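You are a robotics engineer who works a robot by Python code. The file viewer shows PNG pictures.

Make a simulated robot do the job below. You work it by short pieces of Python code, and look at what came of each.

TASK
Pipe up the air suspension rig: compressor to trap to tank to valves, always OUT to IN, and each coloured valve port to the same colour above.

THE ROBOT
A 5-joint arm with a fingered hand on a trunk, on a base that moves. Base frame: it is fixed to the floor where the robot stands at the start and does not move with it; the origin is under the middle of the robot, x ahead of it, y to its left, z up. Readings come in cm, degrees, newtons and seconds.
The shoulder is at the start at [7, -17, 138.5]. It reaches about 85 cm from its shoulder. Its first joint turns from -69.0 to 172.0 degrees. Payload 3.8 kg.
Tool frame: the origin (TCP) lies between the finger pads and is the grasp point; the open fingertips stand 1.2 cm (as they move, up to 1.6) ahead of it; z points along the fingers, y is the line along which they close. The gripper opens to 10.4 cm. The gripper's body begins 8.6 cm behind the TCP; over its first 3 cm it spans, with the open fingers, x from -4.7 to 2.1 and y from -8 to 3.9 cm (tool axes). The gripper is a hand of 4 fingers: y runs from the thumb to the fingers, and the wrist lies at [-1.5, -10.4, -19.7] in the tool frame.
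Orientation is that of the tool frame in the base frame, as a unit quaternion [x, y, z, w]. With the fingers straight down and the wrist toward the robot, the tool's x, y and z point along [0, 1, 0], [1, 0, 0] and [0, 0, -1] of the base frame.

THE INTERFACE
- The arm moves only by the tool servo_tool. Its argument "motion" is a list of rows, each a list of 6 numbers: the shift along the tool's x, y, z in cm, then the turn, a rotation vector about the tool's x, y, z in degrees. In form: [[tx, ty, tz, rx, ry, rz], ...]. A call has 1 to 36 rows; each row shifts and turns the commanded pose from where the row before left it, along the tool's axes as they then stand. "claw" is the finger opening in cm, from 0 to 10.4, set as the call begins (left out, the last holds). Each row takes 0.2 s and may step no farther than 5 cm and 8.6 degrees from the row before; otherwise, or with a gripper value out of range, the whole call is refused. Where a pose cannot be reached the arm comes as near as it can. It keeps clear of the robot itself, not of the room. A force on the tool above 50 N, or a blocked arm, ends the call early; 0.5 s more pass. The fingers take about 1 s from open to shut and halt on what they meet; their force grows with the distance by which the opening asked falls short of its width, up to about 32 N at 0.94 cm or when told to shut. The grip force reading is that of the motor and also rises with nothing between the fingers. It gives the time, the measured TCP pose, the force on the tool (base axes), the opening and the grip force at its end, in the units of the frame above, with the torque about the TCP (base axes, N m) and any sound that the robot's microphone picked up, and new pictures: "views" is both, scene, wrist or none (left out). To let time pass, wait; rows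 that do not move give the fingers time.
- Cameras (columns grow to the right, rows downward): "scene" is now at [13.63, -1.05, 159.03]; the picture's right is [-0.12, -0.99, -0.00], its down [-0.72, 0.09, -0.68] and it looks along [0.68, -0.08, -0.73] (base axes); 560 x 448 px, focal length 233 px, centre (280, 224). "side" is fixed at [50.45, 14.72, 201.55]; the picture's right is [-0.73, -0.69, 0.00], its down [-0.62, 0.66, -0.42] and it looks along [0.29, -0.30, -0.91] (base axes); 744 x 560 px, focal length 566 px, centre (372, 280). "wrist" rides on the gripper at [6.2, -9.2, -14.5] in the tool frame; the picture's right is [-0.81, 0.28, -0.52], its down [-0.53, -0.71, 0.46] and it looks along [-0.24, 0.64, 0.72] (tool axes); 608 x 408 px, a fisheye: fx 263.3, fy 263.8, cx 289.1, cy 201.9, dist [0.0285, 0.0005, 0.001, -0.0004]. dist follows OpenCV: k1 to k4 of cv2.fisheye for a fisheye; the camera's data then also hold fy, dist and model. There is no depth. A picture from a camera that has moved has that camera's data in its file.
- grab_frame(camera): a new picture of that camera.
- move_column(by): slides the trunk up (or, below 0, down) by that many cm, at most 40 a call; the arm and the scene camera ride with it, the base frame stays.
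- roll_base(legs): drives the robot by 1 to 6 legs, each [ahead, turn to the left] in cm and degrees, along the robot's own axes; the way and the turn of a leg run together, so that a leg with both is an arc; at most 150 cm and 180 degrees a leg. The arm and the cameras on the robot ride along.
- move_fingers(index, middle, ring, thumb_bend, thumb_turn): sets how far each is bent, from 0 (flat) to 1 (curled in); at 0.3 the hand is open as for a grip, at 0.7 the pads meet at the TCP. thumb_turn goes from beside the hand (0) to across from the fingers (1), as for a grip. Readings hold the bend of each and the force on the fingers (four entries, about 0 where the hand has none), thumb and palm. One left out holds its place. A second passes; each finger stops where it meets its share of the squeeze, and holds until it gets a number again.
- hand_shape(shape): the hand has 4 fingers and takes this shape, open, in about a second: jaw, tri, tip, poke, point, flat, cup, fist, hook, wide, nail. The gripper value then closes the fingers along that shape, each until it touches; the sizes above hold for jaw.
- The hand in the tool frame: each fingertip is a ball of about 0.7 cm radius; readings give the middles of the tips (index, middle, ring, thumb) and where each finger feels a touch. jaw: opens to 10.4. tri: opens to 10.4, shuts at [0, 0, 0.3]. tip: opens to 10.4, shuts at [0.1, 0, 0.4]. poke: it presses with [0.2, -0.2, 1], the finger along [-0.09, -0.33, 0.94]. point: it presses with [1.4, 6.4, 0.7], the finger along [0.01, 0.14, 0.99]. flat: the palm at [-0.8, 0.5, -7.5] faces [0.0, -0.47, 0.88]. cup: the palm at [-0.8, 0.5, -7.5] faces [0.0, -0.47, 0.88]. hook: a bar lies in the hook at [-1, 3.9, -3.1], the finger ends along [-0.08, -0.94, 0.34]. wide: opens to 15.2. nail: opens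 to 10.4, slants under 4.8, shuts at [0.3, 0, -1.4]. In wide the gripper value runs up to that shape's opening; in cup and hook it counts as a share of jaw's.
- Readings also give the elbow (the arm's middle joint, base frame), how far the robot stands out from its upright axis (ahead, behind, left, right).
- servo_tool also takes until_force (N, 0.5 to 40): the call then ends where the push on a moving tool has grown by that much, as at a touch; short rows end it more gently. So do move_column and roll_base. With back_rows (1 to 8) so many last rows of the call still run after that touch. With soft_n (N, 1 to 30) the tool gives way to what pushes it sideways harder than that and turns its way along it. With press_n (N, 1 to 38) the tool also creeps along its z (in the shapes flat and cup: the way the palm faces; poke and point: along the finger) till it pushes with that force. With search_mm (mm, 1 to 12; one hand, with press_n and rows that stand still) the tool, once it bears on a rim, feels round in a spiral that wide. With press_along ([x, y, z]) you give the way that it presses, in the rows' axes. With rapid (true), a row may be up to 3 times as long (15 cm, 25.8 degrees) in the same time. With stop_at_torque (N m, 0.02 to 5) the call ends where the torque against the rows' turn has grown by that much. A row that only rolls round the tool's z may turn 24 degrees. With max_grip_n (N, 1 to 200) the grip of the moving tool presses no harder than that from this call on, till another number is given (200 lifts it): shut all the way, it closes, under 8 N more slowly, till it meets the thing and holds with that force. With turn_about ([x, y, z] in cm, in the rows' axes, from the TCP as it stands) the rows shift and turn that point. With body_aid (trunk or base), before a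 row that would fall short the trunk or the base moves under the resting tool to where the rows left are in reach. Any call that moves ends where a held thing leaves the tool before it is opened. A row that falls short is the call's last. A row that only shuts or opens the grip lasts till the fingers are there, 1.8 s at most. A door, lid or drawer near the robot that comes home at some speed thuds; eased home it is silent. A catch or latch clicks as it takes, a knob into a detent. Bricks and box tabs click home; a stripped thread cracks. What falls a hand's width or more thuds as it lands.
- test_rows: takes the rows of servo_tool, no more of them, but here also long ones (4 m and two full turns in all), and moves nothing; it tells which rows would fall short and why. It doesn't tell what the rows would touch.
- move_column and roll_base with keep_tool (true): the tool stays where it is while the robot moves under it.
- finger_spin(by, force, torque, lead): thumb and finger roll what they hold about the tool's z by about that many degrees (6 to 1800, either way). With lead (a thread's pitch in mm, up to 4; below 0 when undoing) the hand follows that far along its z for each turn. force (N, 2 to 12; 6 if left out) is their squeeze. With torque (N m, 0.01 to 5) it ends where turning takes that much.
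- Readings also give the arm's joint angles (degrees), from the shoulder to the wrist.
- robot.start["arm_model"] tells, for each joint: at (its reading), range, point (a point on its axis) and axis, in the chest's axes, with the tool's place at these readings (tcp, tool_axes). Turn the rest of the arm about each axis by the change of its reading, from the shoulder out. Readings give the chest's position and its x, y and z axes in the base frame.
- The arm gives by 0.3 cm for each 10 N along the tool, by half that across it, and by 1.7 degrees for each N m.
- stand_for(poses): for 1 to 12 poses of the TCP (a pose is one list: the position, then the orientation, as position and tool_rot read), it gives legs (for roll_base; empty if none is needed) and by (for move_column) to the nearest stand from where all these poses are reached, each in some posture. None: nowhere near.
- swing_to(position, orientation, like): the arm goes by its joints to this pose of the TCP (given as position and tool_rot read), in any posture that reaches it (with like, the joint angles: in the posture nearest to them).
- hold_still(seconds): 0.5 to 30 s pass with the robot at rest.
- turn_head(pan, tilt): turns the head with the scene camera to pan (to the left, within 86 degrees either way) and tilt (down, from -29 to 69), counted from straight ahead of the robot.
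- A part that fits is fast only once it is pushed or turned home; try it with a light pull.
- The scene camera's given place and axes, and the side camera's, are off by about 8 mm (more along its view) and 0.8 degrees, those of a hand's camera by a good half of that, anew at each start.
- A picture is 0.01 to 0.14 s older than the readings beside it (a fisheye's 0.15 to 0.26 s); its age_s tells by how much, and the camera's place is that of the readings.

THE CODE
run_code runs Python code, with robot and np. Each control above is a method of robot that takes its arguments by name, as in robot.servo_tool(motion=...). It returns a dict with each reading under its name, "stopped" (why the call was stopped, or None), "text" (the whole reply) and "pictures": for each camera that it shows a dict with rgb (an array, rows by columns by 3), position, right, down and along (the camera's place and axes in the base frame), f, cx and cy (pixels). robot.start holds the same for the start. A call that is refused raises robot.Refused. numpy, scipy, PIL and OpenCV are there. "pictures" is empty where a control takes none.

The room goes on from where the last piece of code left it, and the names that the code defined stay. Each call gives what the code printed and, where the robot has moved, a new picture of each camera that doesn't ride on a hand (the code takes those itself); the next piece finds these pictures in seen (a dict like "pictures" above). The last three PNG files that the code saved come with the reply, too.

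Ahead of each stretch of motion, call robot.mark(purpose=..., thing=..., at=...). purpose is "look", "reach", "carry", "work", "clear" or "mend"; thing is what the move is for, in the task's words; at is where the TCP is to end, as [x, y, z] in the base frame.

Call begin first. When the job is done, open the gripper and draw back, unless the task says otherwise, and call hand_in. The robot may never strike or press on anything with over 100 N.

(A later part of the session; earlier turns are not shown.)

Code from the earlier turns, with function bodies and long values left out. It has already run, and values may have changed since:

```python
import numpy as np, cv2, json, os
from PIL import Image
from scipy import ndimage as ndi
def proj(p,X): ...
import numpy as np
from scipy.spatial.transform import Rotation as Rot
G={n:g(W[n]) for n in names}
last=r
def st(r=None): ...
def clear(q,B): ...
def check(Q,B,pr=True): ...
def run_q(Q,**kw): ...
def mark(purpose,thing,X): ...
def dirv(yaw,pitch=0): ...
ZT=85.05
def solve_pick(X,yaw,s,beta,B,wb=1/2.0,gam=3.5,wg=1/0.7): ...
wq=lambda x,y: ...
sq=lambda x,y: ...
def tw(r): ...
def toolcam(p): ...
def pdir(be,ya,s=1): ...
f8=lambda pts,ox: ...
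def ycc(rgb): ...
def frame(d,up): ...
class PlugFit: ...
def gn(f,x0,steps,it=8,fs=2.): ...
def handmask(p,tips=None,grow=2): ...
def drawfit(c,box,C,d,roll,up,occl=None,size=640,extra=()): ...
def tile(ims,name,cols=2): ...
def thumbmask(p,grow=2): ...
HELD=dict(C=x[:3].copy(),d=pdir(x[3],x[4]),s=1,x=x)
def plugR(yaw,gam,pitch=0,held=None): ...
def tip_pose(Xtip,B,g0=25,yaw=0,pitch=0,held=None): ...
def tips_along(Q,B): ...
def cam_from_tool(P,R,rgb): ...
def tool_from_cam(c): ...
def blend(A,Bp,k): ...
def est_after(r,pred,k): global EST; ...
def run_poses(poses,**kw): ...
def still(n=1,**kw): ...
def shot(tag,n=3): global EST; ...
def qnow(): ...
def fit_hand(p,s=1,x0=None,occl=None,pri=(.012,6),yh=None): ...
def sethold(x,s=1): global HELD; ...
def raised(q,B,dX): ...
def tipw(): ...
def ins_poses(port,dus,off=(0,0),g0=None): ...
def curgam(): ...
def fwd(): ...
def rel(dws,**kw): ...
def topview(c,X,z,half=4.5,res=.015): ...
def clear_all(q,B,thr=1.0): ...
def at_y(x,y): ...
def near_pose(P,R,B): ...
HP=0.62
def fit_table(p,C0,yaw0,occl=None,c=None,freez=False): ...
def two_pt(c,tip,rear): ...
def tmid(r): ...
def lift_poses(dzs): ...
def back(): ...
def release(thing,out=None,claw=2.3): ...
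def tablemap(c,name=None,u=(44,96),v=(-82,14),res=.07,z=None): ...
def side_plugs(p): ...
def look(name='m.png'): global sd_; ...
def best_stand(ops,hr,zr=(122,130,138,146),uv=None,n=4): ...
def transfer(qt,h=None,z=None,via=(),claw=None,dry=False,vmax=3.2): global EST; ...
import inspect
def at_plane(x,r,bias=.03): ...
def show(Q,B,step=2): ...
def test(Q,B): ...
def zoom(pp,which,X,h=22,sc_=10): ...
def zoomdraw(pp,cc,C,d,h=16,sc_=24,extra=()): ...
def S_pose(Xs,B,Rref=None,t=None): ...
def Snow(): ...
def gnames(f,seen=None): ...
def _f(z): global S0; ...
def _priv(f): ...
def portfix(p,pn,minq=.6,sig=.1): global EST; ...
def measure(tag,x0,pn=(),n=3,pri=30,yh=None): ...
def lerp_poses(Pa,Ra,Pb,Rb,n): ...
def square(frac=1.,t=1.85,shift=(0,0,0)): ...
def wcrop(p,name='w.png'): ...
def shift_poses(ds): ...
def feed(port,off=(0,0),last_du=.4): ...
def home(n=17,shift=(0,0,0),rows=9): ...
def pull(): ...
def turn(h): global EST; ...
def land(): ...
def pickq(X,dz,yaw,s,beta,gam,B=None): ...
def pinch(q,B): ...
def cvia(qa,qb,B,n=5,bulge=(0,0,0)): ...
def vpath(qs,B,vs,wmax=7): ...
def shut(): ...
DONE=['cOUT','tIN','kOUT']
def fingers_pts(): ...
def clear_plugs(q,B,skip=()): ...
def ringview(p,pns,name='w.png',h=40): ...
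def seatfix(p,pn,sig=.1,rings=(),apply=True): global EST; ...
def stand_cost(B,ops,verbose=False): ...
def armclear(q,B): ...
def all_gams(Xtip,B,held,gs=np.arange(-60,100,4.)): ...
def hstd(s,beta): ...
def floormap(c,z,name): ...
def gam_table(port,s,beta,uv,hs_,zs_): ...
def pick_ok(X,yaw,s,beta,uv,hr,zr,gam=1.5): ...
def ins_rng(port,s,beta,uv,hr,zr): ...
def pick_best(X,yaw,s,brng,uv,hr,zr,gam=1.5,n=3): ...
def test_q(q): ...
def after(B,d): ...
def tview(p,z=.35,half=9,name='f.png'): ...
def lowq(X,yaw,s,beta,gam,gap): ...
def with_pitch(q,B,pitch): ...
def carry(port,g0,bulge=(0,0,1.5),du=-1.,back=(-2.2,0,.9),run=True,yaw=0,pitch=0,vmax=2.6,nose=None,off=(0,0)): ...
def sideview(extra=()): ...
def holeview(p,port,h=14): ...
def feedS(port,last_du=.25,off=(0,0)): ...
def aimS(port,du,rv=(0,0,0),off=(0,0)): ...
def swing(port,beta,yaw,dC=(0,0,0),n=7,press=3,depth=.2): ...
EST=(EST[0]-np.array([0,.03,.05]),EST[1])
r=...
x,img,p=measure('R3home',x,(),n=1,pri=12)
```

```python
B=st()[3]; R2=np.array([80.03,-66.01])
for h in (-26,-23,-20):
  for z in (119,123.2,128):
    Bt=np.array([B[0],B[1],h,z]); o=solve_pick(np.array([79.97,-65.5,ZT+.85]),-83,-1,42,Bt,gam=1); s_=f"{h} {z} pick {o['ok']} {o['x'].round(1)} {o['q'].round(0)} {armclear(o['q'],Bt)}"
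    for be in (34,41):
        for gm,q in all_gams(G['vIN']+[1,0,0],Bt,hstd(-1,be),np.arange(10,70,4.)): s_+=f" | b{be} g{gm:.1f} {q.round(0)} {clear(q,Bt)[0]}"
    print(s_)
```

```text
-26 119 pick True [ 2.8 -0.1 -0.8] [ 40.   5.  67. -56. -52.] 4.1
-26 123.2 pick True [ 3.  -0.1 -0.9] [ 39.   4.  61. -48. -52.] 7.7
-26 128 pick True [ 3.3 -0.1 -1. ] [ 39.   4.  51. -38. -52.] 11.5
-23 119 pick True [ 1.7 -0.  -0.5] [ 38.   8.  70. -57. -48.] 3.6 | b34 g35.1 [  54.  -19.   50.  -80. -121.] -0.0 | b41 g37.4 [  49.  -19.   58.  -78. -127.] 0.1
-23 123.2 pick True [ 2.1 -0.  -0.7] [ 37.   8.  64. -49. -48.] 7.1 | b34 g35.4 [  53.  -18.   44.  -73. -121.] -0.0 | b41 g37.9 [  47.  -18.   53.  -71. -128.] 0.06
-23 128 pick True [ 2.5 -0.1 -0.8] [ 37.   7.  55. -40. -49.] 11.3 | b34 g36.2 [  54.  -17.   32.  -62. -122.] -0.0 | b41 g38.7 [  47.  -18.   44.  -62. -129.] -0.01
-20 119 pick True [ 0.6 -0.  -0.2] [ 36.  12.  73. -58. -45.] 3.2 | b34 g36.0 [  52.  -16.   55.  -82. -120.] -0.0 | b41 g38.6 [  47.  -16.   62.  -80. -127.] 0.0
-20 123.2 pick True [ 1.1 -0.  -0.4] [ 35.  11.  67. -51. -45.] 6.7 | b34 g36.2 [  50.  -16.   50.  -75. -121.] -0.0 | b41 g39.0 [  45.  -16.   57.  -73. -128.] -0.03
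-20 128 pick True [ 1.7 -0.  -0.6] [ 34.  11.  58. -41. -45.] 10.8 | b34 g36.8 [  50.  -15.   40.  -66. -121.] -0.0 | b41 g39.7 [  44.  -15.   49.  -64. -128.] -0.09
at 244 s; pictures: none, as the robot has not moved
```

```python
r=release('plug in tank IN',out=np.array([-4.2,.8,4.6]))
mark('reach','free plug of the second hose',[80,-66.8,ZT])
r=turn(-23); B=st()[3]
def approach(X,yaw,s,beta,gam=1.,back=.45,bulge=(0,0,1.),lat=0.,hover=2.6,run=True,claw=2.3):
    """one flowing move down to a plug that lies free"""
    B=st()[3]; d=dirv(yaw); n=np.array([-d[1],d[0]]); Xp=np.array(X[:2])-d[:2]*back+n*lat
    qs=[pickq(Xp,hover,yaw,s,beta,gam),pickq(Xp,.9,yaw,s,beta,gam),pickq(Xp,.15,yaw,s,beta,gam)]
    q0=qnow(); Q=vpath([q0]+cvia(q0,qs[0],B,4,bulge)+qs,B,[1,2.8,3,3,2.4,1.3,.8,.35]); m=check(Q,B)
    if not run: return Q
    assert m>.15; r=run_q(Q,claw=claw); return land()
r=approach(R2,-83,-1,41)
p=shot('R2down',2); wcrop(p)
C,yw,img=fit_table(p,[*R2,ZT+HP],-83,occl=thumbmask(p)); print(pinch(qnow(),B))
```

```text
t=247.0 stop=None P=[ 91.16 -16.45  86.93] q=[  29.4   -8.1   85.8  -76.9 -103.4] B=[ 24.06 -12.04   6.52 123.23] F=[ 0.4  0.5 -0.2] w=2.25 gf=0.1 {'mean force': [0.15, -0.64, -0.04], "joints allow a turn about the tool's z of": [0.0, 0.0]}
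rows 7 minclear (0.64, 7, 5) at 0 margin 12.6
 tcp [[90.9, -16.7, 87.1], [90.2, -16.2, 87.7], [89.3, -15.9, 88.5], [88.5, -15.8, 89.5], [87.8, -15.9, 90.5], [87.3, -15.9, 91.1], [87.1, -16.0, 91.4]] [ 87.12 -15.95  91.45]
t=248.8 stop=None P=[ 86.9  -15.74  91.46] q=[  26.2  -10.7  101.1  -89.3 -104.7] B=[ 24.05 -12.05   6.52 123.23] F=[ 0.6  0.6 -0.7] w=2.25 gf=0.1 {"joints allow a turn about the tool's z of": [0.0, 0.0]}
   err [-0.22  0.21  0.01] [-0.12  0.24  0.71]
base -29.5 (2.58, 19, 0)
t=250.8 stop=None P=[ 77.03 -46.07  91.32] q=[  26.2  -10.7  101.   -89.2 -104.7] B=[ 24.05 -12.05 -22.85 123.23] F=[-0.6 -0.5  0. ] w=2.25 gf=0.0 
   pickq [ 80.  -65.6] 2.6 True [ 1.2 -0.  -0.4] [ 38.   8.  67. -54. -47.]
   pickq [ 80.  -65.6] 0.9 True [ 1.4 -0.  -0.4] [ 38.   8.  65. -51. -48.]
   pickq [ 80.  -65.6] 0.15 True [ 1.4 -0.  -0.5] [ 38.   8.  64. -50. -48.]
rows 13 minclear (0.34, 2, 0) at 12 margin 13.5
 tcp [[77.2, -47.3, 91.3], [77.4, -49.1, 91.2], [77.8, -51.5, 91.1], [78.2, -54.0, 90.8], [78.5, -56.5, 90.4], [78.9, -59.0, 89.9], [79.3, -61.4, 89.2], [79.6, -63.7, 88.7], [79.8, -65.6, 88.5], [80.1, -66.7, 87.6], [80.1, -66.7, 86.4], [80.1, -66.7, 85.6], [80.1, -66.7, 85.0]] [ 80.12 -66.68  85.04]
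t=253.8 stop=None P=[ 80.07 -66.54  84.91] q=[ 37.8   8.1  63.3 -50.  -47.6] B=[ 24.05 -12.05 -22.82 123.23] F=[-0.1  0.8 -0.3] w=2.25 gf=0.0 {"joints allow a turn about the tool's z of": [0.0, 0.0]}
   err [-0.05  0.14 -0.13] [0.09 0.21 0.09]
t=254.8 stop=None P=[ 80.14 -66.67  84.87] q=[ 37.7   8.   63.1 -49.5 -47.6] B=[ 24.01 -12.02 -22.82 123.24] F=[-1.5  0.3  4. ] w=2.28 gf=0.1 {'mean force': [0.08, -0.39, 1.17], 'touch': [[0.57, 1.39, -0.64], None, None, None], "joints allow a turn about the tool's z of": [0.0, 0.0]}
   touch w [array([ 81.39, -65.63,  84.96]), None, None, None] balls [array([ 81.89, -65.34,  85.83]), array([ 78.1 , -65.92,  85.94])] ff [3.1, 0.0, 0.1, 0.1, 0.0, 0.1]
   torque [ 0.01 -0.02 -0.02]
table plug [ 79.83 -65.97  85.67] yaw -80.3  cost/n 0.26
[ 80.03 -65.56  85.87]
at 255 s; pictures: scene, side, w.png
```

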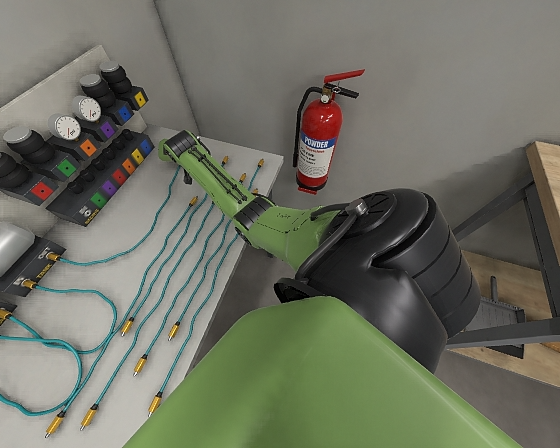

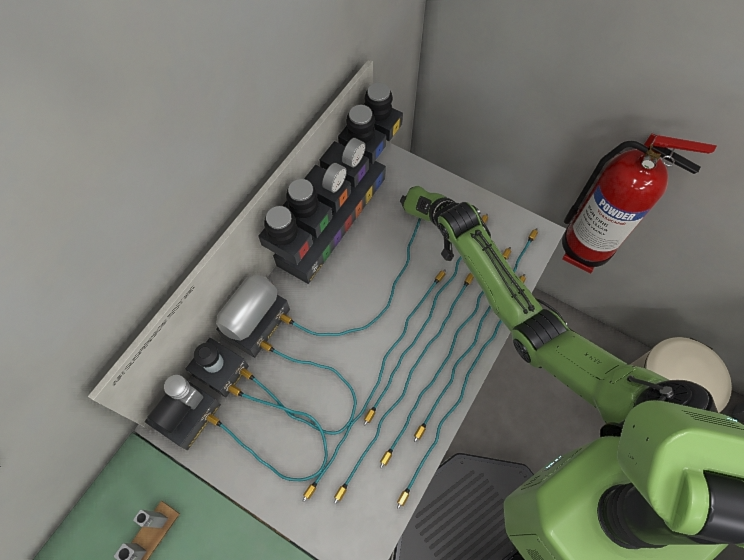

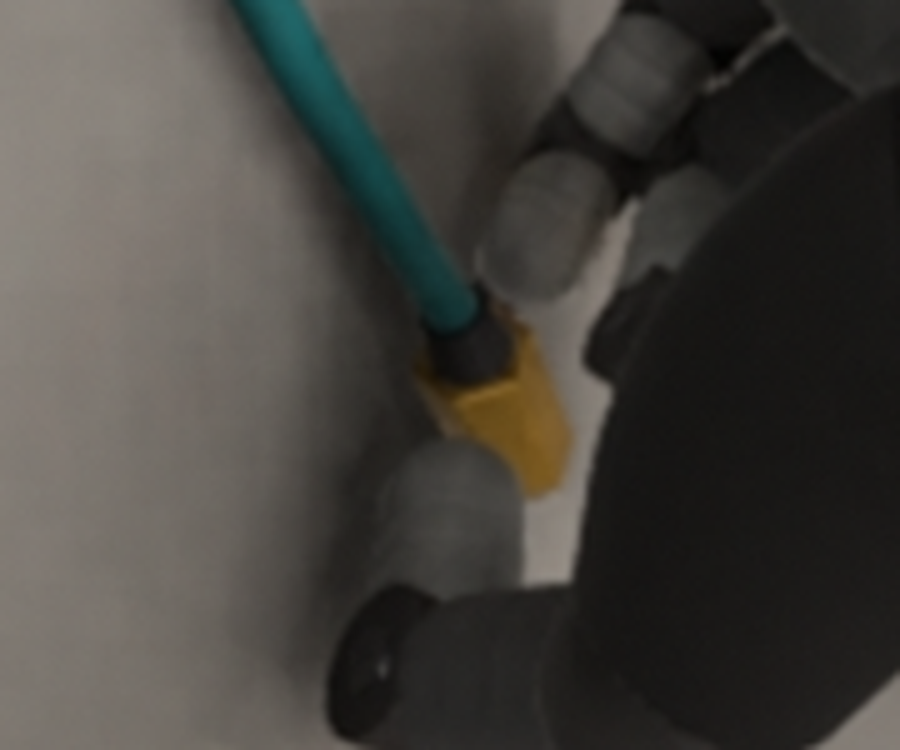

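```python
r=shut(); HELD['s']=-1
mark('carry','free plug of the second hose',G['vIN']+[-2.5,-.3,-.8])
r=run_poses(shift_poses([[0,0,.25],[0,0,.6],[.1,.1,1.2],[.2,.3,2.],[.4,.7,2.8]])); tw(r)
x,img,p=measure('R2lift',[0,-.1,-.8,41,-4,22],n=1,pri=12); print(last['fingertips'])
Image.fromarray(np.clip(img*1.5,0,255).astype(np.uint8)).save('f.png')
Q=carry('vIN',35,bulge=(1,0,3.),du=-1.2,back=(-1.6,-1.6,1.8),nose=6,run=False)
```

```text
t=256.9 stop=None P=[ 80.11 -66.6   84.9 ] q=[ 37.7   8.   63.3 -49.7 -47.6] B=[ 24.02 -11.98 -22.81 123.23] F=[0.5 1.3 4.3] w=0.84 gf=32.0 {'mean force': [0.79, 0.52, 3.31], 'touch': [[-0.02, 0.57, -0.86], None, None, [0.1, -0.61, -0.85]], "joints allow a turn about the tool's z of": [0.0, 0.0]}
   touch w [array([ 80.61, -65.97,  85.56]), None, None, array([ 79.42, -66.06,  85.49])] balls [array([ 81.11, -65.24,  85.7 ]), array([ 78.67, -65.63,  85.86])] ff [26.3, 0.0, 0.0, 0.0, 29.8, 0.1]
t=258.3 stop=None P=[ 80.46 -65.93  87.6 ] q=[ 38.3   7.6  67.8 -54.8 -47.8] B=[ 24.06 -12.04 -22.82 123.23] F=[-0.8 -0.5  0.8] w=0.85 gf=14.6 {'touch': [[0.07, 0.63, -0.97], None, None, [0.09, -0.8, -1.01]], "joints allow a turn about the tool's z of": [0.0, 0.0]}
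   err [-0.05 -0.04 -0.1 ] [-0.16  0.09  0.01]
   touch w [array([ 80.99, -65.16,  88.28]), None, None, array([ 79.57, -65.34,  88.32])] balls [array([ 81.42, -64.68,  88.46]), array([ 79.02, -64.98,  88.56])] ff [12.7, 0.0, 0.0, 0.0, 12.8, 0.1]
R2lift C [-0.3  -0.04 -0.73] beta,yaw,roll [35.3  0.8 15.7] tip [-2.09 -0.01  0.54] cost/n 0.57 thumb (np.float64(294.0), np.float64(263.0))
   tip [ 80.82 -67.83  88.6 ] S [ 80.78 -67.59  88.58] dir [ 0.17 -0.98  0.09]
[[0.27, 1.12, -1.38], [-0.9, -0.2, -5.94], [-2.51, -0.37, -6.55], [0.28, -1.3, -1.47]]
   gam 34.6 [  45.  -18.   58.  -78. -123.] home clear ((0.31, 8, 9), (6.83, 'kOUT', [-2.9, 2.3, -7.2]))
[ 81.2 -67.   88.9] yaw -78 pitch 5 gam 2 [ 39.   7.  68. -57. -50.] (3.24, 2, 0)
[ 83.2 -62.3  90.6] yaw -68 pitch 5 gam 10 [ 41.   2.  70. -66. -61.] (4.46, 2, 0)
[ 85.7 -55.6  92. ] yaw -50 pitch 6 gam 18 [ 42.  -4.  72. -73. -78.] (4.5, 1, 9)
[ 87.7 -48.8  91.9] yaw -32 pitch 6 gam 25 [ 42. -10.  72. -78. -95.] (4.28, 7, 11)
[ 88.9 -42.1  90.8] yaw -15 pitch 5 gam 30 [  41.  -15.   71.  -81. -111.] (3.55, 7, 9)
[ 89.6 -38.   89. ] yaw -4 pitch 2 gam 33 [  42.  -18.   67.  -81. -120.] (1.83, 2, 0)
[ 91.  -36.8  87.6] yaw 0 pitch 0 gam 35 [  45.  -18.   58.  -78. -123.] (0.49, 2, 0)
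[ 91.  -36.8  87.6] yaw 0 pitch 0 gam 35 [  45.  -18.   58.  -78. -123.] (0.49, 2, 0)
   rows 19 (0.49, 2, 0) (7.16, 'kOUT', [-0.9, 2.7, -6.8]) margin 4.9
at 258 s; pictures: scene, side, f.png
```

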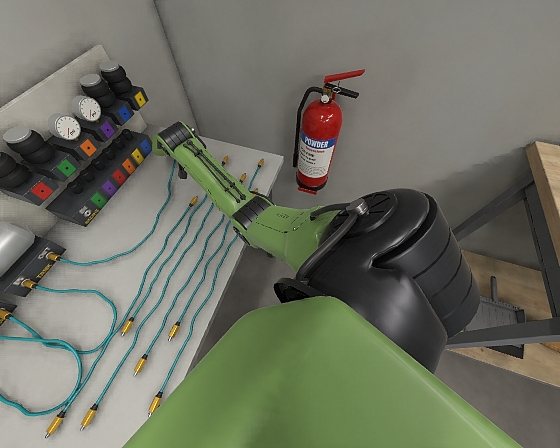

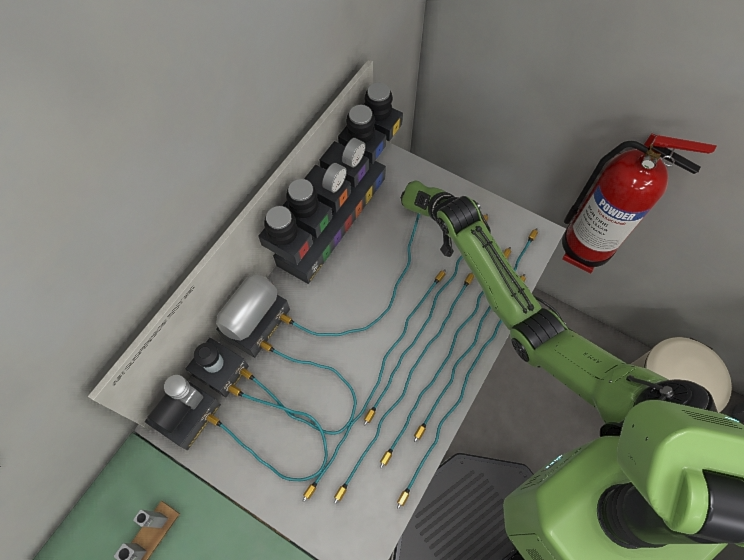

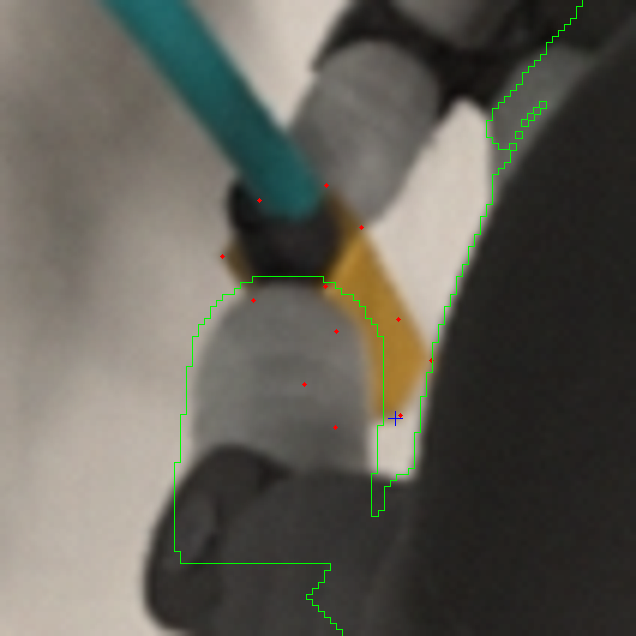

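```python
r=carry('vIN',35,bulge=(1,0,2.5),du=-1.2,back=(-1.6,-1.6,1.8),nose=6,pitch=2)
x,img,p=measure('R2pre',x,(),n=1,pri=12)
x,img,p=measure('R2pre',x,(),n=1,pri=12); seatfix(p,(),rings=('lG','lP','lR'),sig=.15); print('S-port',Snow()-G['vIN'],last['fingertips'])
Image.fromarray(np.hstack([cv2.resize(np.clip(img*1.4,0,255).astype(np.uint8),(400,400)),sideview([G['vIN']]),holeview(p,'vIN')])).save('f.png'); Image.fromarray(p['rgb']).resize((1216,816),Image.LANCZOS).save('w.png')
```

```text
gam 34.9 [  43.  -18.   60.  -77. -124.] home clear ((0.31, 8, 9), (6.83, 'kOUT', [-2.9, 2.3, -7.2]))
[ 81.3 -66.9  88.9] yaw -78 pitch 5 gam 3 [ 39.   7.  68. -57. -50.] (3.2, 2, 0)
[ 83.5 -61.7  90.4] yaw -66 pitch 5 gam 10 [ 41.   2.  70. -66. -63.] (4.24, 2, 0)
[ 86.  -54.7  91.5] yaw -48 pitch 6 gam 19 [ 42.  -5.  72. -73. -81.] (4.4, 1, 9)
[ 88.  -47.5  91.2] yaw -29 pitch 6 gam 26 [ 42. -11.  72. -78. -98.] (3.92, 7, 9)
[ 89.  -40.8  90.2] yaw -12 pitch 5 gam 31 [  40.  -16.   71.  -80. -114.] (2.99, 2, 0)
[ 90.2 -37.5  88.5] yaw -2 pitch 3 gam 34 [  42.  -18.   65.  -79. -122.] (1.24, 1, 0)
[ 91.  -36.8  87.6] yaw 0 pitch 2 gam 35 [  43.  -18.   60.  -77. -124.] (0.33, 1, 0)
   rows 18 (0.33, 1, 0) (7.09, 'kOUT', [-0.9, 2.7, -6.8]) margin 4.7
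t=261.5 stop=None P=[ 87.16 -40.14  89.06] q=[  40.4  -16.3   70.5  -80.  -115.6] B=[ 24.06 -12.05 -22.82 123.23] F=[ 0.9 -0.5 -0.2] w=0.86 gf=14.8 {'touch': [[0.0, 0.59, -0.87], None, None, [-0.11, -0.73, -1.16]], 'out of reach, approached as far as the arm can': "row 14 (row 14: the arm would meet the robot's body; short by 0.8 cm and 3.0 degrees)", "joints allow a turn about the tool's z of": [0.0, 0.0]}
   err [-1.8  -2.95  2.17] [ 2.96 -2.93 -9.92]
   touch w [array([ 86.81, -39.18,  89.31]), None, None, array([ 86.47, -40.1 ,  90.25])] balls [array([ 86.42, -38.51,  89.21]), array([ 85.94, -40.48,  90.54])] ff [12.5, 0.0, 0.0, 0.0, 12.6, 0.0]
R2pre C [-0.36 -0.05 -0.76] beta,yaw,roll [33.2  1.9 10.4] tip [-2.19  0.03  0.44] cost/n 1.2 thumb (np.float64(295.0), np.float64(263.0))
   tip [ 89.33 -39.8   89.9 ] S [ 89.08 -39.77  89.87] dir [ 0.99 -0.13  0.1 ]
R2pre C [-0.36 -0.04 -0.75] beta,yaw,roll [33.1  2.  10.4] tip [-2.2   0.03  0.45] cost/n 1.3 thumb (np.float64(295.0), np.float64(263.0))
   tip [ 89.3  -39.87  89.98] S [ 89.06 -39.84  89.95] dir [ 0.99 -0.13  0.1 ]
   port lG [291.  281.3] 0.43 [ 0.   -0.22 -0.2 ]
   port lP [258.8 321.5] 0.99 [ 0.    0.1  -0.02]
   port lR [225.  359.3] 0.99 [0.   0.17 0.03]
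   seatfix [-0.05 -0.1   0.02]
S-port [-3.15 -3.16  2.37] [[0.27, 1.12, -1.38], [-0.9, -0.2, -5.94], [-2.51, -0.37, -6.55], [0.21, -1.31, -1.43]]
at 262 s; pictures: scene, side, t.png, f.png, w.png
```

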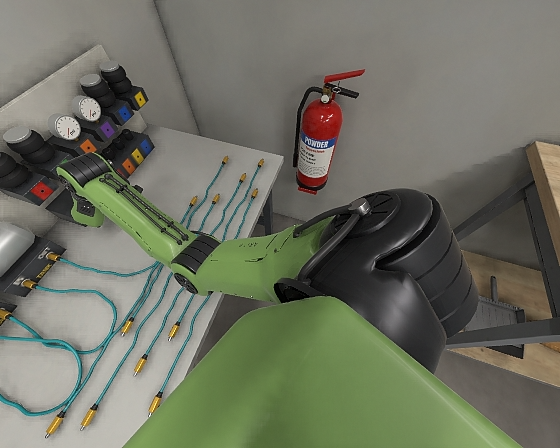

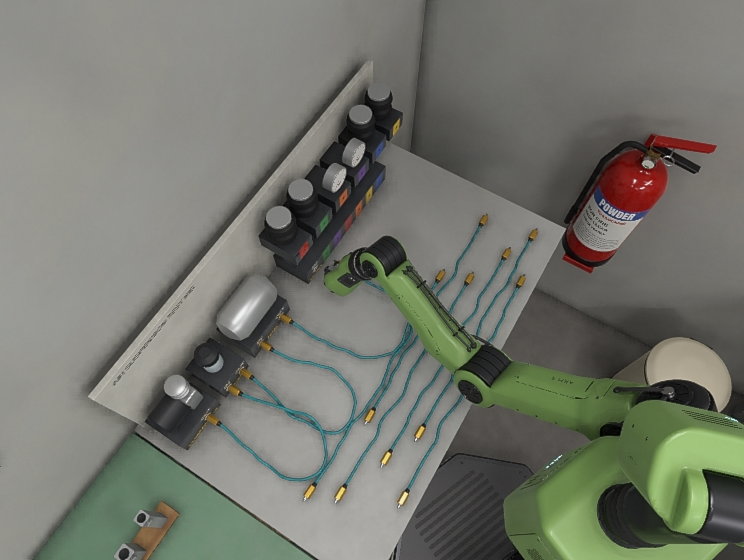

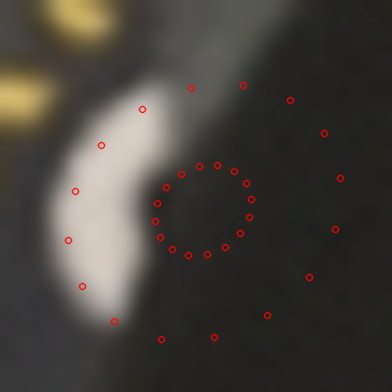

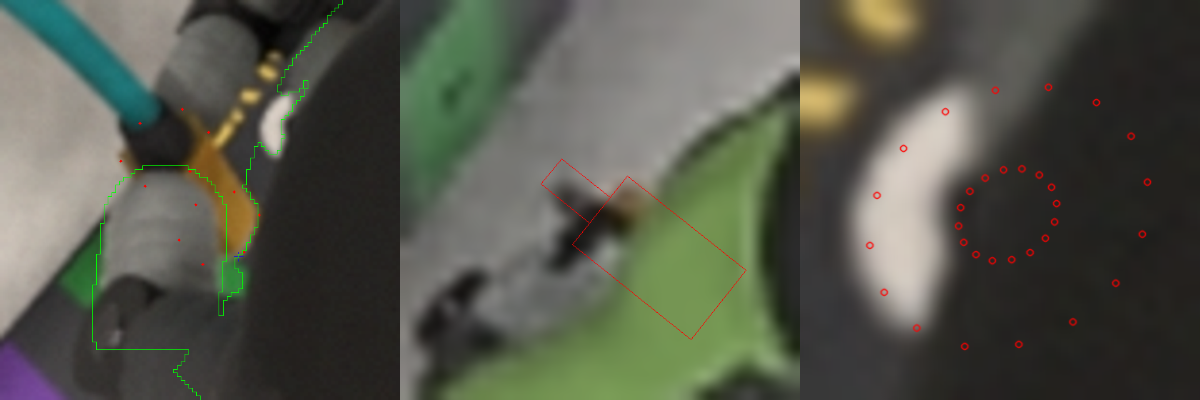

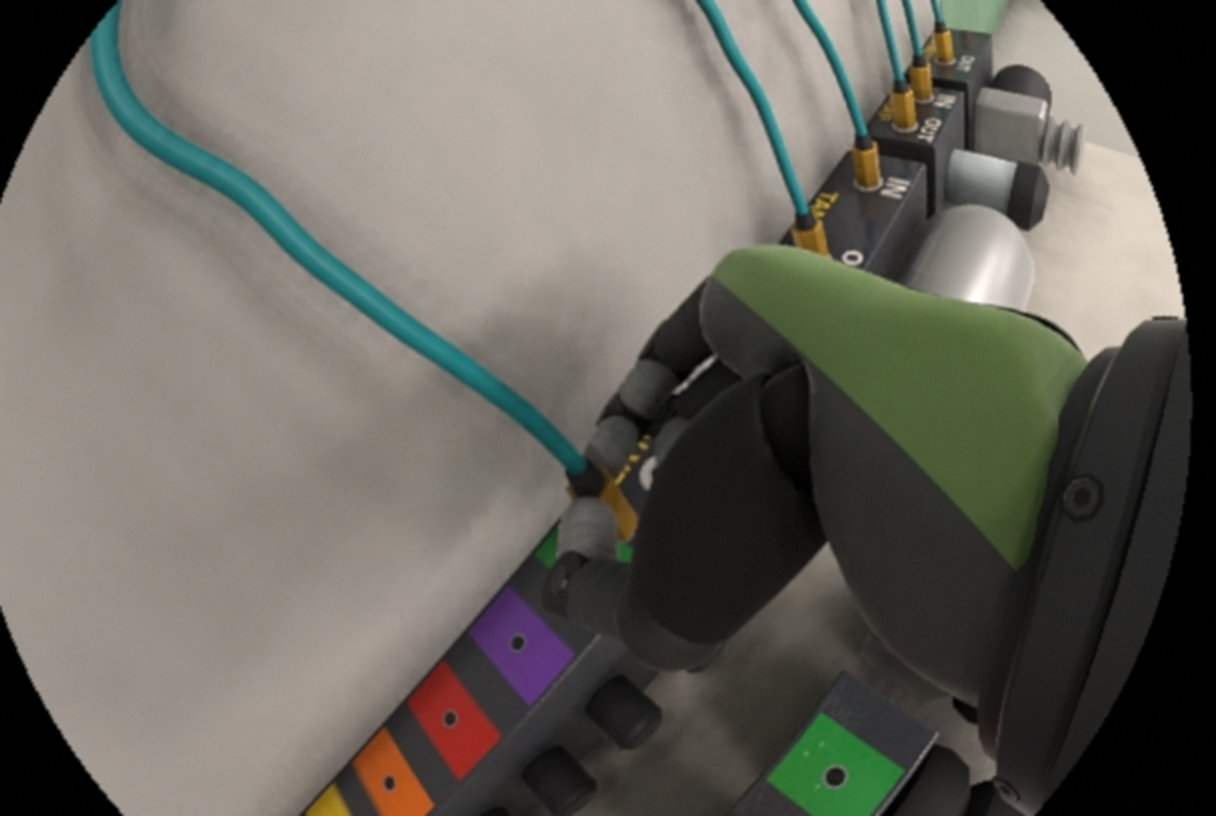

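```python
B=st()[3]; Bt=B.copy(); Bt[2]=-19.7
print(tips_along([qnow()],Bt)); 
for du in (-1,1):
    o=tip_pose(G['vIN']+[du,0,0],Bt,35); print(o['gam'],o['q'].round(1),clear_all(o['q'],Bt,.6))
r=turn(-19.7); B=st()[3]; print(tipw())
o=tip_pose(G['vIN']+[-.9,0,0],B,35,0,1.5); Q=vpath([qnow(),o['q']],B,[.7,.5]); check(Q,B); test(Q,B)
r=run_q(Q+[Q[-1]]); tw(r)
x,img,p=measure('R2pre2',x,(),n=1,pri=12)
x,img,p=measure('R2pre2',x,(),n=1,pri=12); seatfix(p,(),rings=('lG','lP','lR'),sig=.15); print('S-port',Snow()-G['vIN'],last['fingertips'])
Image.fromarray(np.hstack([cv2.resize(np.clip(img*1.4,0,255).astype(np.uint8),(400,400)),sideview([G['vIN']]),holeview(p,'vIN')])).save('f.png')
```

```text
[[ 90.67 -36.38  90.  ]]
34.77083975108056 [  44.6  -15.3   60.4  -80.2 -119.5] [(1, 0, 0.49), (2, 0, 0.45)]
35.37026122072494 [  49.4  -15.2   51.2  -75.5 -118.7] [(1, 0, 0.44), (2, 0, 0.42), (7, 9, 0.26), (8, 9, 0.2)]
base 3.1 (2.45, 7, 9)
t=262.5 stop=None P=[ 88.48 -36.7   89.06] q=[  40.4  -16.3   70.7  -80.1 -115.5] B=[ 23.99 -12.08 -19.57 123.29] F=[ 0.7  0.1 -0.5] w=0.86 gf=14.4 {'touch': [[-0.03, 0.59, -0.99], None, None, [0.13, -0.77, -1.06]]}
[ 90.51 -36.46  89.99]
rows 4 minclear (0.36, 2, 0) at 3 margin 7.0
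 tcp [[88.7, -36.9, 88.4], [88.9, -37.0, 87.9], [89.1, -37.1, 87.3], [89.2, -37.2, 86.9]] [ 89.19 -37.22  86.86]
every row is in reach
fingertips at the last pose, as now bent (base frame): [[93.8, -16.8, 87.1], [91.9, -15.7, 91.4], [92.7, -14.8, 92.8], [94.0, -18.7, 88.5]]
t=263.9 stop=None P=[ 89.33 -37.16  86.99] q=[  44.3  -15.3   60.7  -78.7 -119.5] B=[ 24.03 -11.93 -19.63 123.11] F=[ 0.9 -0.2 -0.5] w=0.86 gf=14.1 {'touch': [[0.03, 0.61, -0.98], None, None, [0.12, -0.75, -1.16]], "joints allow a turn about the tool's z of": [0.0, 0.0]}
   err [0.13 0.06 0.13] [ 0.06  0.12 -0.29]
   touch w [array([ 88.79, -36.18,  87.28]), None, None, array([ 88.54, -37.23,  88.13])] balls [array([ 88.39, -35.63,  87.13]), array([ 88.18, -37.47,  88.59])] ff [12.0, 0.0, 0.1, 0.0, 11.8, 0.0]
R2pre2 C [-0.3  -0.03 -0.93] beta,yaw,roll [29.1  6.3 32.1] tip [-2.2   0.21  0.12] cost/n 1.65 thumb (np.float64(295.0), np.float64(263.0))
   tip [ 91.23 -36.41  87.79] S [ 90.98 -36.44  87.78] dir [0.99 0.1  0.04]
R2pre2 C [-0.3  -0.03 -0.93] beta,yaw,roll [29.1  6.3 32.1] tip [-2.2   0.21  0.12] cost/n 1.46 thumb (np.float64(295.0), np.float64(263.0))
   tip [ 91.29 -36.39  87.81] S [ 91.04 -36.41  87.8 ] dir [0.99 0.1  0.04]
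   port lG [266.1 321.1] 0.98 [ 0.   -0.09 -0.06]
   port lP [218.7 362.9] 0.99 [ 0.   -0.1  -0.05]
   port lR [176.2 397.7] 0.98 [ 0.   -0.08 -0.02]
   seatfix [0.02 0.08 0.03]
S-port [-1.09  0.45  0.22] [[0.27, 1.12, -1.38], [-0.9, -0.2, -5.94], [-2.51, -0.37, -6.55], [0.26, -1.23, -1.55]]
at 264 s; pictures: scene, side, t.png, f.png
```

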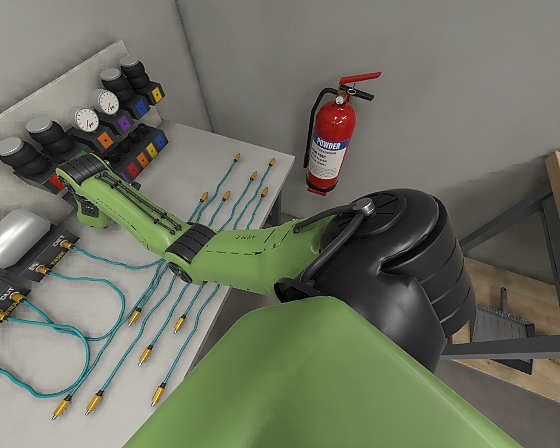

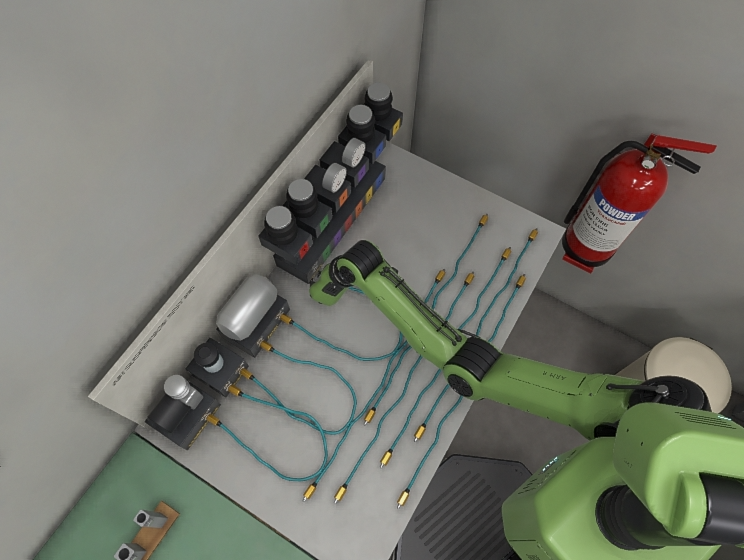

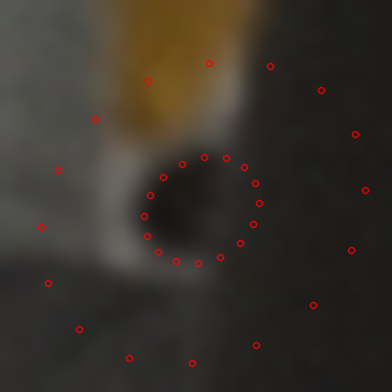

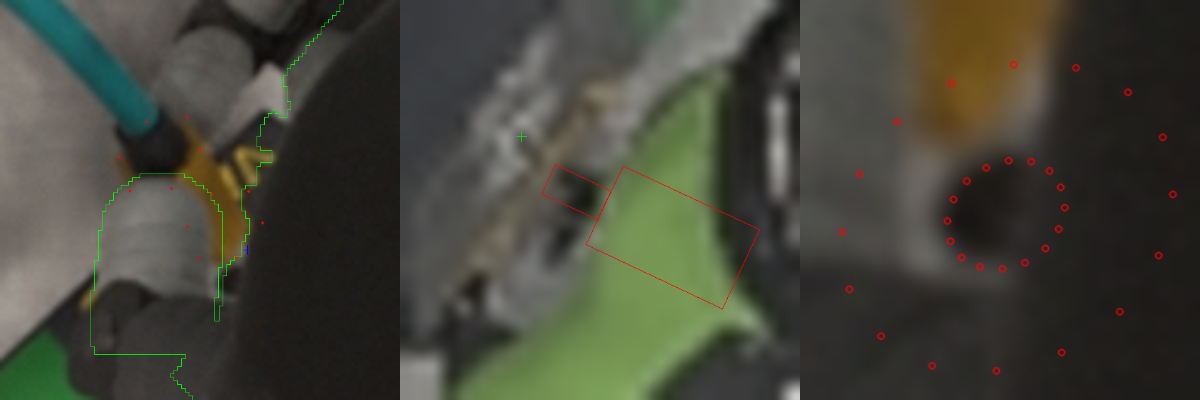

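```python
p=shot('R2pre3',4)
I=cv2.resize(np.clip(p['rgb'][220:290,270:330]*1.7,0,255).astype(np.uint8),None,fx=12,fy=12,interpolation=cv2.INTER_CUBIC)
for k in range(270,330,10): cv2.putText(I,str(k),((k-270)*12,12),0,.5,(255,0,0)); cv2.line(I,((k-270)*12,14),((k-270)*12,26),(255,0,0))
for k in range(230,290,10): cv2.putText(I,str(k),(0,(k-220)*12),0,.5,(255,0,0)); cv2.line(I,(30,(k-220)*12),(42,(k-220)*12),(255,0,0))
Image.fromarray(I).save('w.png')
import types
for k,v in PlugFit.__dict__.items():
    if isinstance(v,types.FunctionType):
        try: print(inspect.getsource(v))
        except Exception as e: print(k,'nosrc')
```

```text
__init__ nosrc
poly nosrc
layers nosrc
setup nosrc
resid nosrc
at 264 s; pictures: w.png
```

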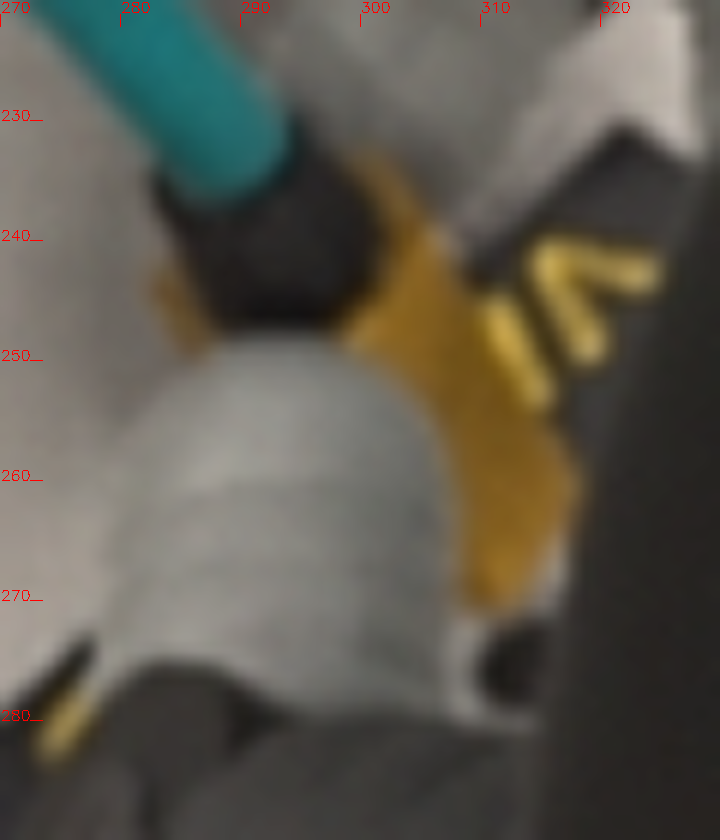

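```python
def labelmask(p,x,s):
    """pixels where yellow lettering or the yellow/orange patches lie behind the plug's outline"""
    c=cam_from_tool(*EST,p['rgb']); m=np.zeros(p['rgb'].shape[:2],np.uint8)
    rects=[(-2,9,85.2,86.7),(-11,-3.5,85.2,86.7),(-23,-16.5,85.2,86.7),(-39.8,-33.6,85.2,86.7)]+[(G[n_][1]-1.8,G[n_][1]+1.8,G[n_][2]-2.4,G[n_][2]+2.6) for n_ in ('lY','lO','uY','uO')]
    for v0,v1,z0,z1 in rects:
        t=np.linspace(0,1,6); pts=np.array([[92.15,v0+(v1-v0)*a,z0] for a in t]+[[92.15,v1,z0+(z1-z0)*a] for a in t]+[[92.15,v1+(v0-v1)*a,z1] for a in t]+[[92.15,v0,z1+(z0-z1)*a] for a in t])
        if ((pts-c['position'])@c['along']).min()<2 or c['position'][0]>92: continue
        cv2.fillPoly(m,[np.round(proj(c,pts)).astype(np.int32)],1)
    Y,Cb=ycc(p['rgb']); m=ndi.binary_dilation(m,iterations=2)
    ct=toolcam(p); d=pdir(x[3],x[4],s); e=np.cross(d,[0,1,0]); e/=np.linalg.norm(e); f=np.cross(d,e)
    pts=np.array([x[:3]+d*t+.55*(e*np.cos(a)+f*np.sin(a)) for t in (-1.1,1.1) for a in np.linspace(0,6.28,12)]); sil=np.zeros(m.shape,np.uint8); cv2.fillConvexPoly(sil,cv2.convexHull(np.round(proj(ct,pts)).astype(np.int32)),1)
    out=ndi.binary_dilation(sil,iterations=5); yel=m&(Cb>25)&~out          # yellow that is surely not the plug
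    lab=m&(sil==0)
    return lab if yel[215:300,250:340].sum()>4 else np.zeros(m.shape,bool)
def measure(tag,x0,pn=(),n=1,pri=12,yh=None):
    p=shot(tag,n); t=tmid(last); x0=np.array(x0,float); occ=thumbmask(p)|labelmask(p,x0,HELD['s'])
    x,img=fit_hand(p,HELD['s'],x0,occl=occ,pri=(.012,pri),yh=yh if yh is not None else (t[1]+.03) if t is not None else -.08)
    if pn: portfix(p,pn)
    sethold(x,HELD['s']); print('   tip',tipw(),'S',Snow(),'dir',EST[1]@HELD['d'])
    return x,np.clip(img*1.4,0,255).astype(np.uint8),p
x,img,p=measure('R2pre4',[-.34,-.05,-.8,33,2,15],n=4); seatfix(p,(),rings=('lG','lP','lR'),sig=.15); print('S-port',Snow()-G['vIN'])
Image.fromarray(img).save('f.png')
```

```text
R2pre4 C [-0.32 -0.04 -0.74] beta,yaw,roll [33.2  0.8 13.3] tip [-2.16 -0.01  0.46] cost/n 0.36 thumb (np.float64(294.0), np.float64(262.0))
   tip [ 91.5  -36.69  87.72] S [ 91.25 -36.68  87.71] dir [ 1.   -0.02  0.03]
   port lG [266.1 321.1] 0.97 [ 0.   -0.02  0.01]
   port lP [218.7 363. ] 0.99 [ 0.   -0.01  0.02]
   port lR [176.2 397.7] 0.99 [0.   0.03 0.05]
   seatfix [-0.03  0.02 -0.  ]
S-port [-0.94  0.11  0.1 ]
at 264 s; pictures: f.png
```

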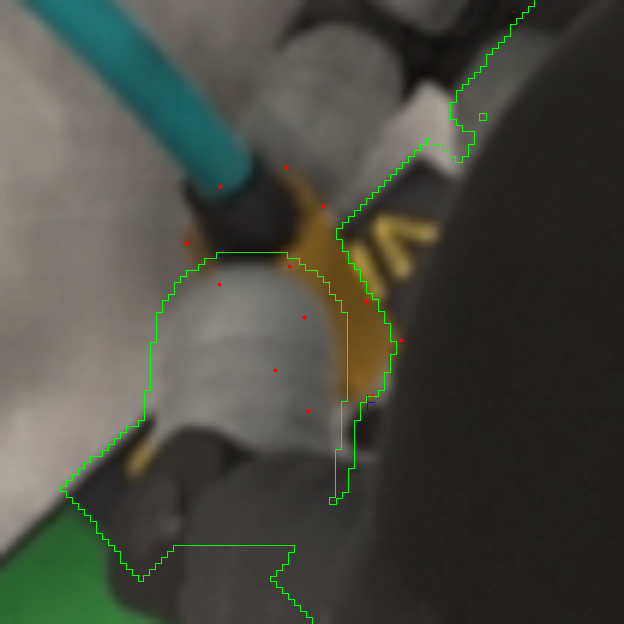

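```python
mark('work','plug into valves IN',EST[0]+[1.7,0,0])
r=feed('vIN')
r=still(4,press_n=5,press_along=fwd()); tw(r)
x,img,p=measure('R2in',x); seatfix(p,(),rings=('lG','lP','lR'),sig=.2); print('tip-port',tipw()-G['vIN'])
Image.fromarray(img).save('f.png')
```

```text
feed rot [-0.5  2.   1.3] clear (0.44, 2, 0)
t=265.6 stop=None P=[ 90.4  -37.33  86.99] q=[  48.2  -15.1   53.7  -77.5 -119.9] B=[ 24.01 -11.95 -19.63 123.11] F=[-1.3 -0.3 -0.7] w=0.87 gf=13.9 {'touch': [[0.04, 0.64, -1.02], None, None, [0.12, -0.78, -1.14]], "joints allow a turn about the tool's z of": [0.0, 0.0]}
   err [-0.08 -0.12  0.05] [ 0.2  -0.13 -0.12]
   touch w [array([ 89.82, -36.32,  87.29]), None, None, array([ 89.67, -37.44,  88.16])] balls [array([ 89.44, -35.82,  87.15]), array([ 89.32, -37.65,  88.63])] ff [12.1, 0.0, 0.1, 0.1, 11.7, 0.1]
   tip [ 0.35 -0.05  0.02]
t=266.7 stop=None P=[ 90.54 -37.3   86.95] q=[  48.7  -15.1   52.9  -77.1 -119.9] B=[ 24.   -11.91 -19.62 123.11] F=[-3.8  1.4 -1.9] w=0.8 gf=31.9 {'mean force': [-2.66, -0.44, -1.45], 'touch': [[0.04, 0.53, -0.87], None, None, [0.16, -0.68, -1.0]], "joints allow a turn about the tool's z of": [0.0, 0.0]}
   touch w [array([ 90.04, -36.45,  87.21]), None, None, array([ 89.85, -37.41,  87.95])] balls [array([ 89.58, -35.79,  87.1 ]), array([ 89.37, -37.75,  88.46])] ff [27.2, 0.0, 0.0, 0.1, 25.1, 0.1]
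R2in C [-0.26 -0.05 -0.66] beta,yaw,roll [37.8 -2.5 13.5] tip [-1.99 -0.15  0.68] cost/n 0.24 thumb (np.float64(293.0), np.float64(261.0))
   tip [ 92.57 -37.05  87.49] S [ 92.33 -37.03  87.5 ] dir [ 1.   -0.09 -0.03]
   port lG [256.5 315.5] 0.98 [ 0.   -0.2  -0.04]
   port lP [205.9 358.1] 0.98 [ 0.   -0.19 -0.02]
   port lR [161.  393.1] 0.99 [ 0.   -0.16  0.  ]
   seatfix [-0.01  0.19  0.03]
tip-port [ 0.41 -0.08 -0.1 ]
at 267 s; pictures: scene, side, f.png
```

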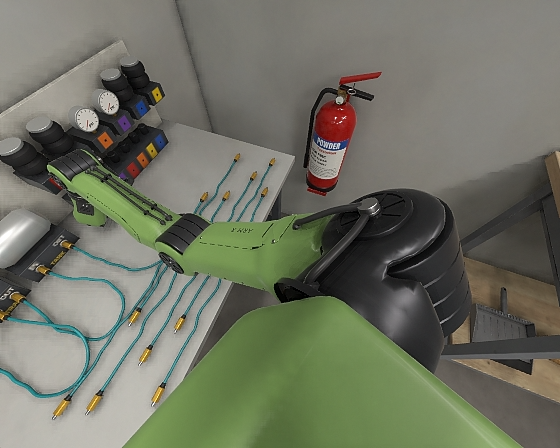

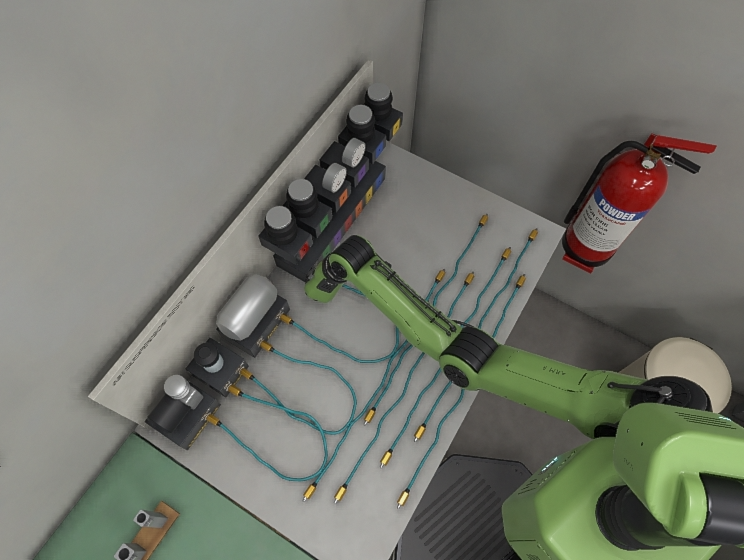

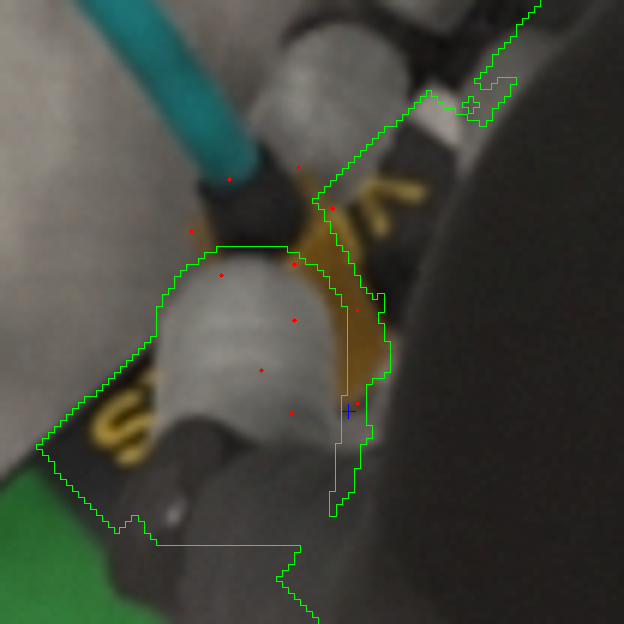

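```python
r=home(18,(0,-.09,-.06),10)
if not r.get('heard'): r=home(19,(0,0,0),5)
x,img,p=measure('R2home',x); seatfix(p,(),rings=('lG','lP','lR'),sig=.2); print(tipw()-G['vIN'])
if r.get('heard'): pull(); DONE.append('vIN')
Image.fromarray(img).save('f.png'); look()
```

```text
t=269.0 stop=None P=[ 91.31 -37.3   86.85] q=[  51.6  -15.1   46.6  -74.3 -119.7] B=[ 23.63 -12.05 -19.64 123.22] F=[-17.3  -0.8  -1.7] w=0.75 gf=32.1 {'mean force': [-12.76, -1.61, -1.44], 'touch': [[0.12, 0.52, -1.09], None, [-3.21, 1.06, -3.18], [0.36, -0.72, -1.19]], "joints allow a turn about the tool's z of": [0.0, 0.0]}
   touch w [array([ 90.62, -36.37,  87.22]), None, array([ 92.27, -33.84,  89.79]), array([ 90.35, -37.4 ,  87.92])] balls [array([ 90.29, -35.89,  87.07]), array([ 90.05, -37.69,  88.3 ])] ff [26.9, 0.0, 4.9, 0.0, 29.3, 0.1]
t=270.3 stop=None P=[ 91.45 -37.11  86.77] q=[  51.8  -15.1   46.2  -74.  -119.8] B=[ 23.65 -12.05 -19.63 123.22] F=[-17.5  -1.7  -3.5] w=0.72 gf=31.2 {'mean force': [-16.38, -5.55, -1.16], 'touch': [[0.26, 0.52, -1.18], None, [-3.2, 0.87, -3.31], [0.64, -0.79, -1.39]], "joints allow a turn about the tool's z of": [0.0, 0.0]}
   touch w [array([ 90.59, -36.19,  87.14]), None, array([ 92.31, -33.73,  89.9 ]), array([ 90.15, -37.26,  87.89])] balls [array([ 90.34, -35.72,  86.99]), array([ 90.06, -37.5 ,  88.33])] ff [26.5, 0.1, 7.1, 0.0, 30.8, 0.0]
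R2home C [-0.03 -0.12 -0.81] beta,yaw,roll [36.3 -8.3 15.2] tip [-1.78 -0.43  0.47] cost/n 0.22 thumb (np.float64(290.0), np.float64(257.0))
   tip [ 93.2  -37.1   87.56] S [ 92.95 -37.06  87.55] dir [ 0.99 -0.15  0.05]
   port lG [249.2 313.2] 0.95 [ 0.  -0.2  0.1]
   port lP [195.8 356.7] 0.98 [ 0.   -0.18  0.12]
   port lR [149.4 392. ] 0.98 [ 0.   -0.13  0.17]
   seatfix [-0.05  0.2  -0.09]
[ 0.99 -0.13 -0.14]
[([91.49, 1.6], 0.0, 89), ([91.43, -5.5], 1.0, 88), ([67.73, -50.82], 90.0, 60), ([67.05, 2.59], 86.0, 98), ([66.03, -69.1], 93.0, 52), ([64.87, -15.79], 91.0, 86), ([61.87, -0.29], 91.0, 94), ([61.81, -53.67], 89.0, 61), ([57.73, -10.52], 88.0, 87), ([57.47, -63.78], 89.0, 57), ([54.56, -18.28], 90.0, 88), ([54.34, -71.62], 87.0, 54), ([51.64, -59.22], 92.0, 59), ([51.14, -5.98], 98.0, 47)]
at 270 s; pictures: scene, side, f.png, m.png
```

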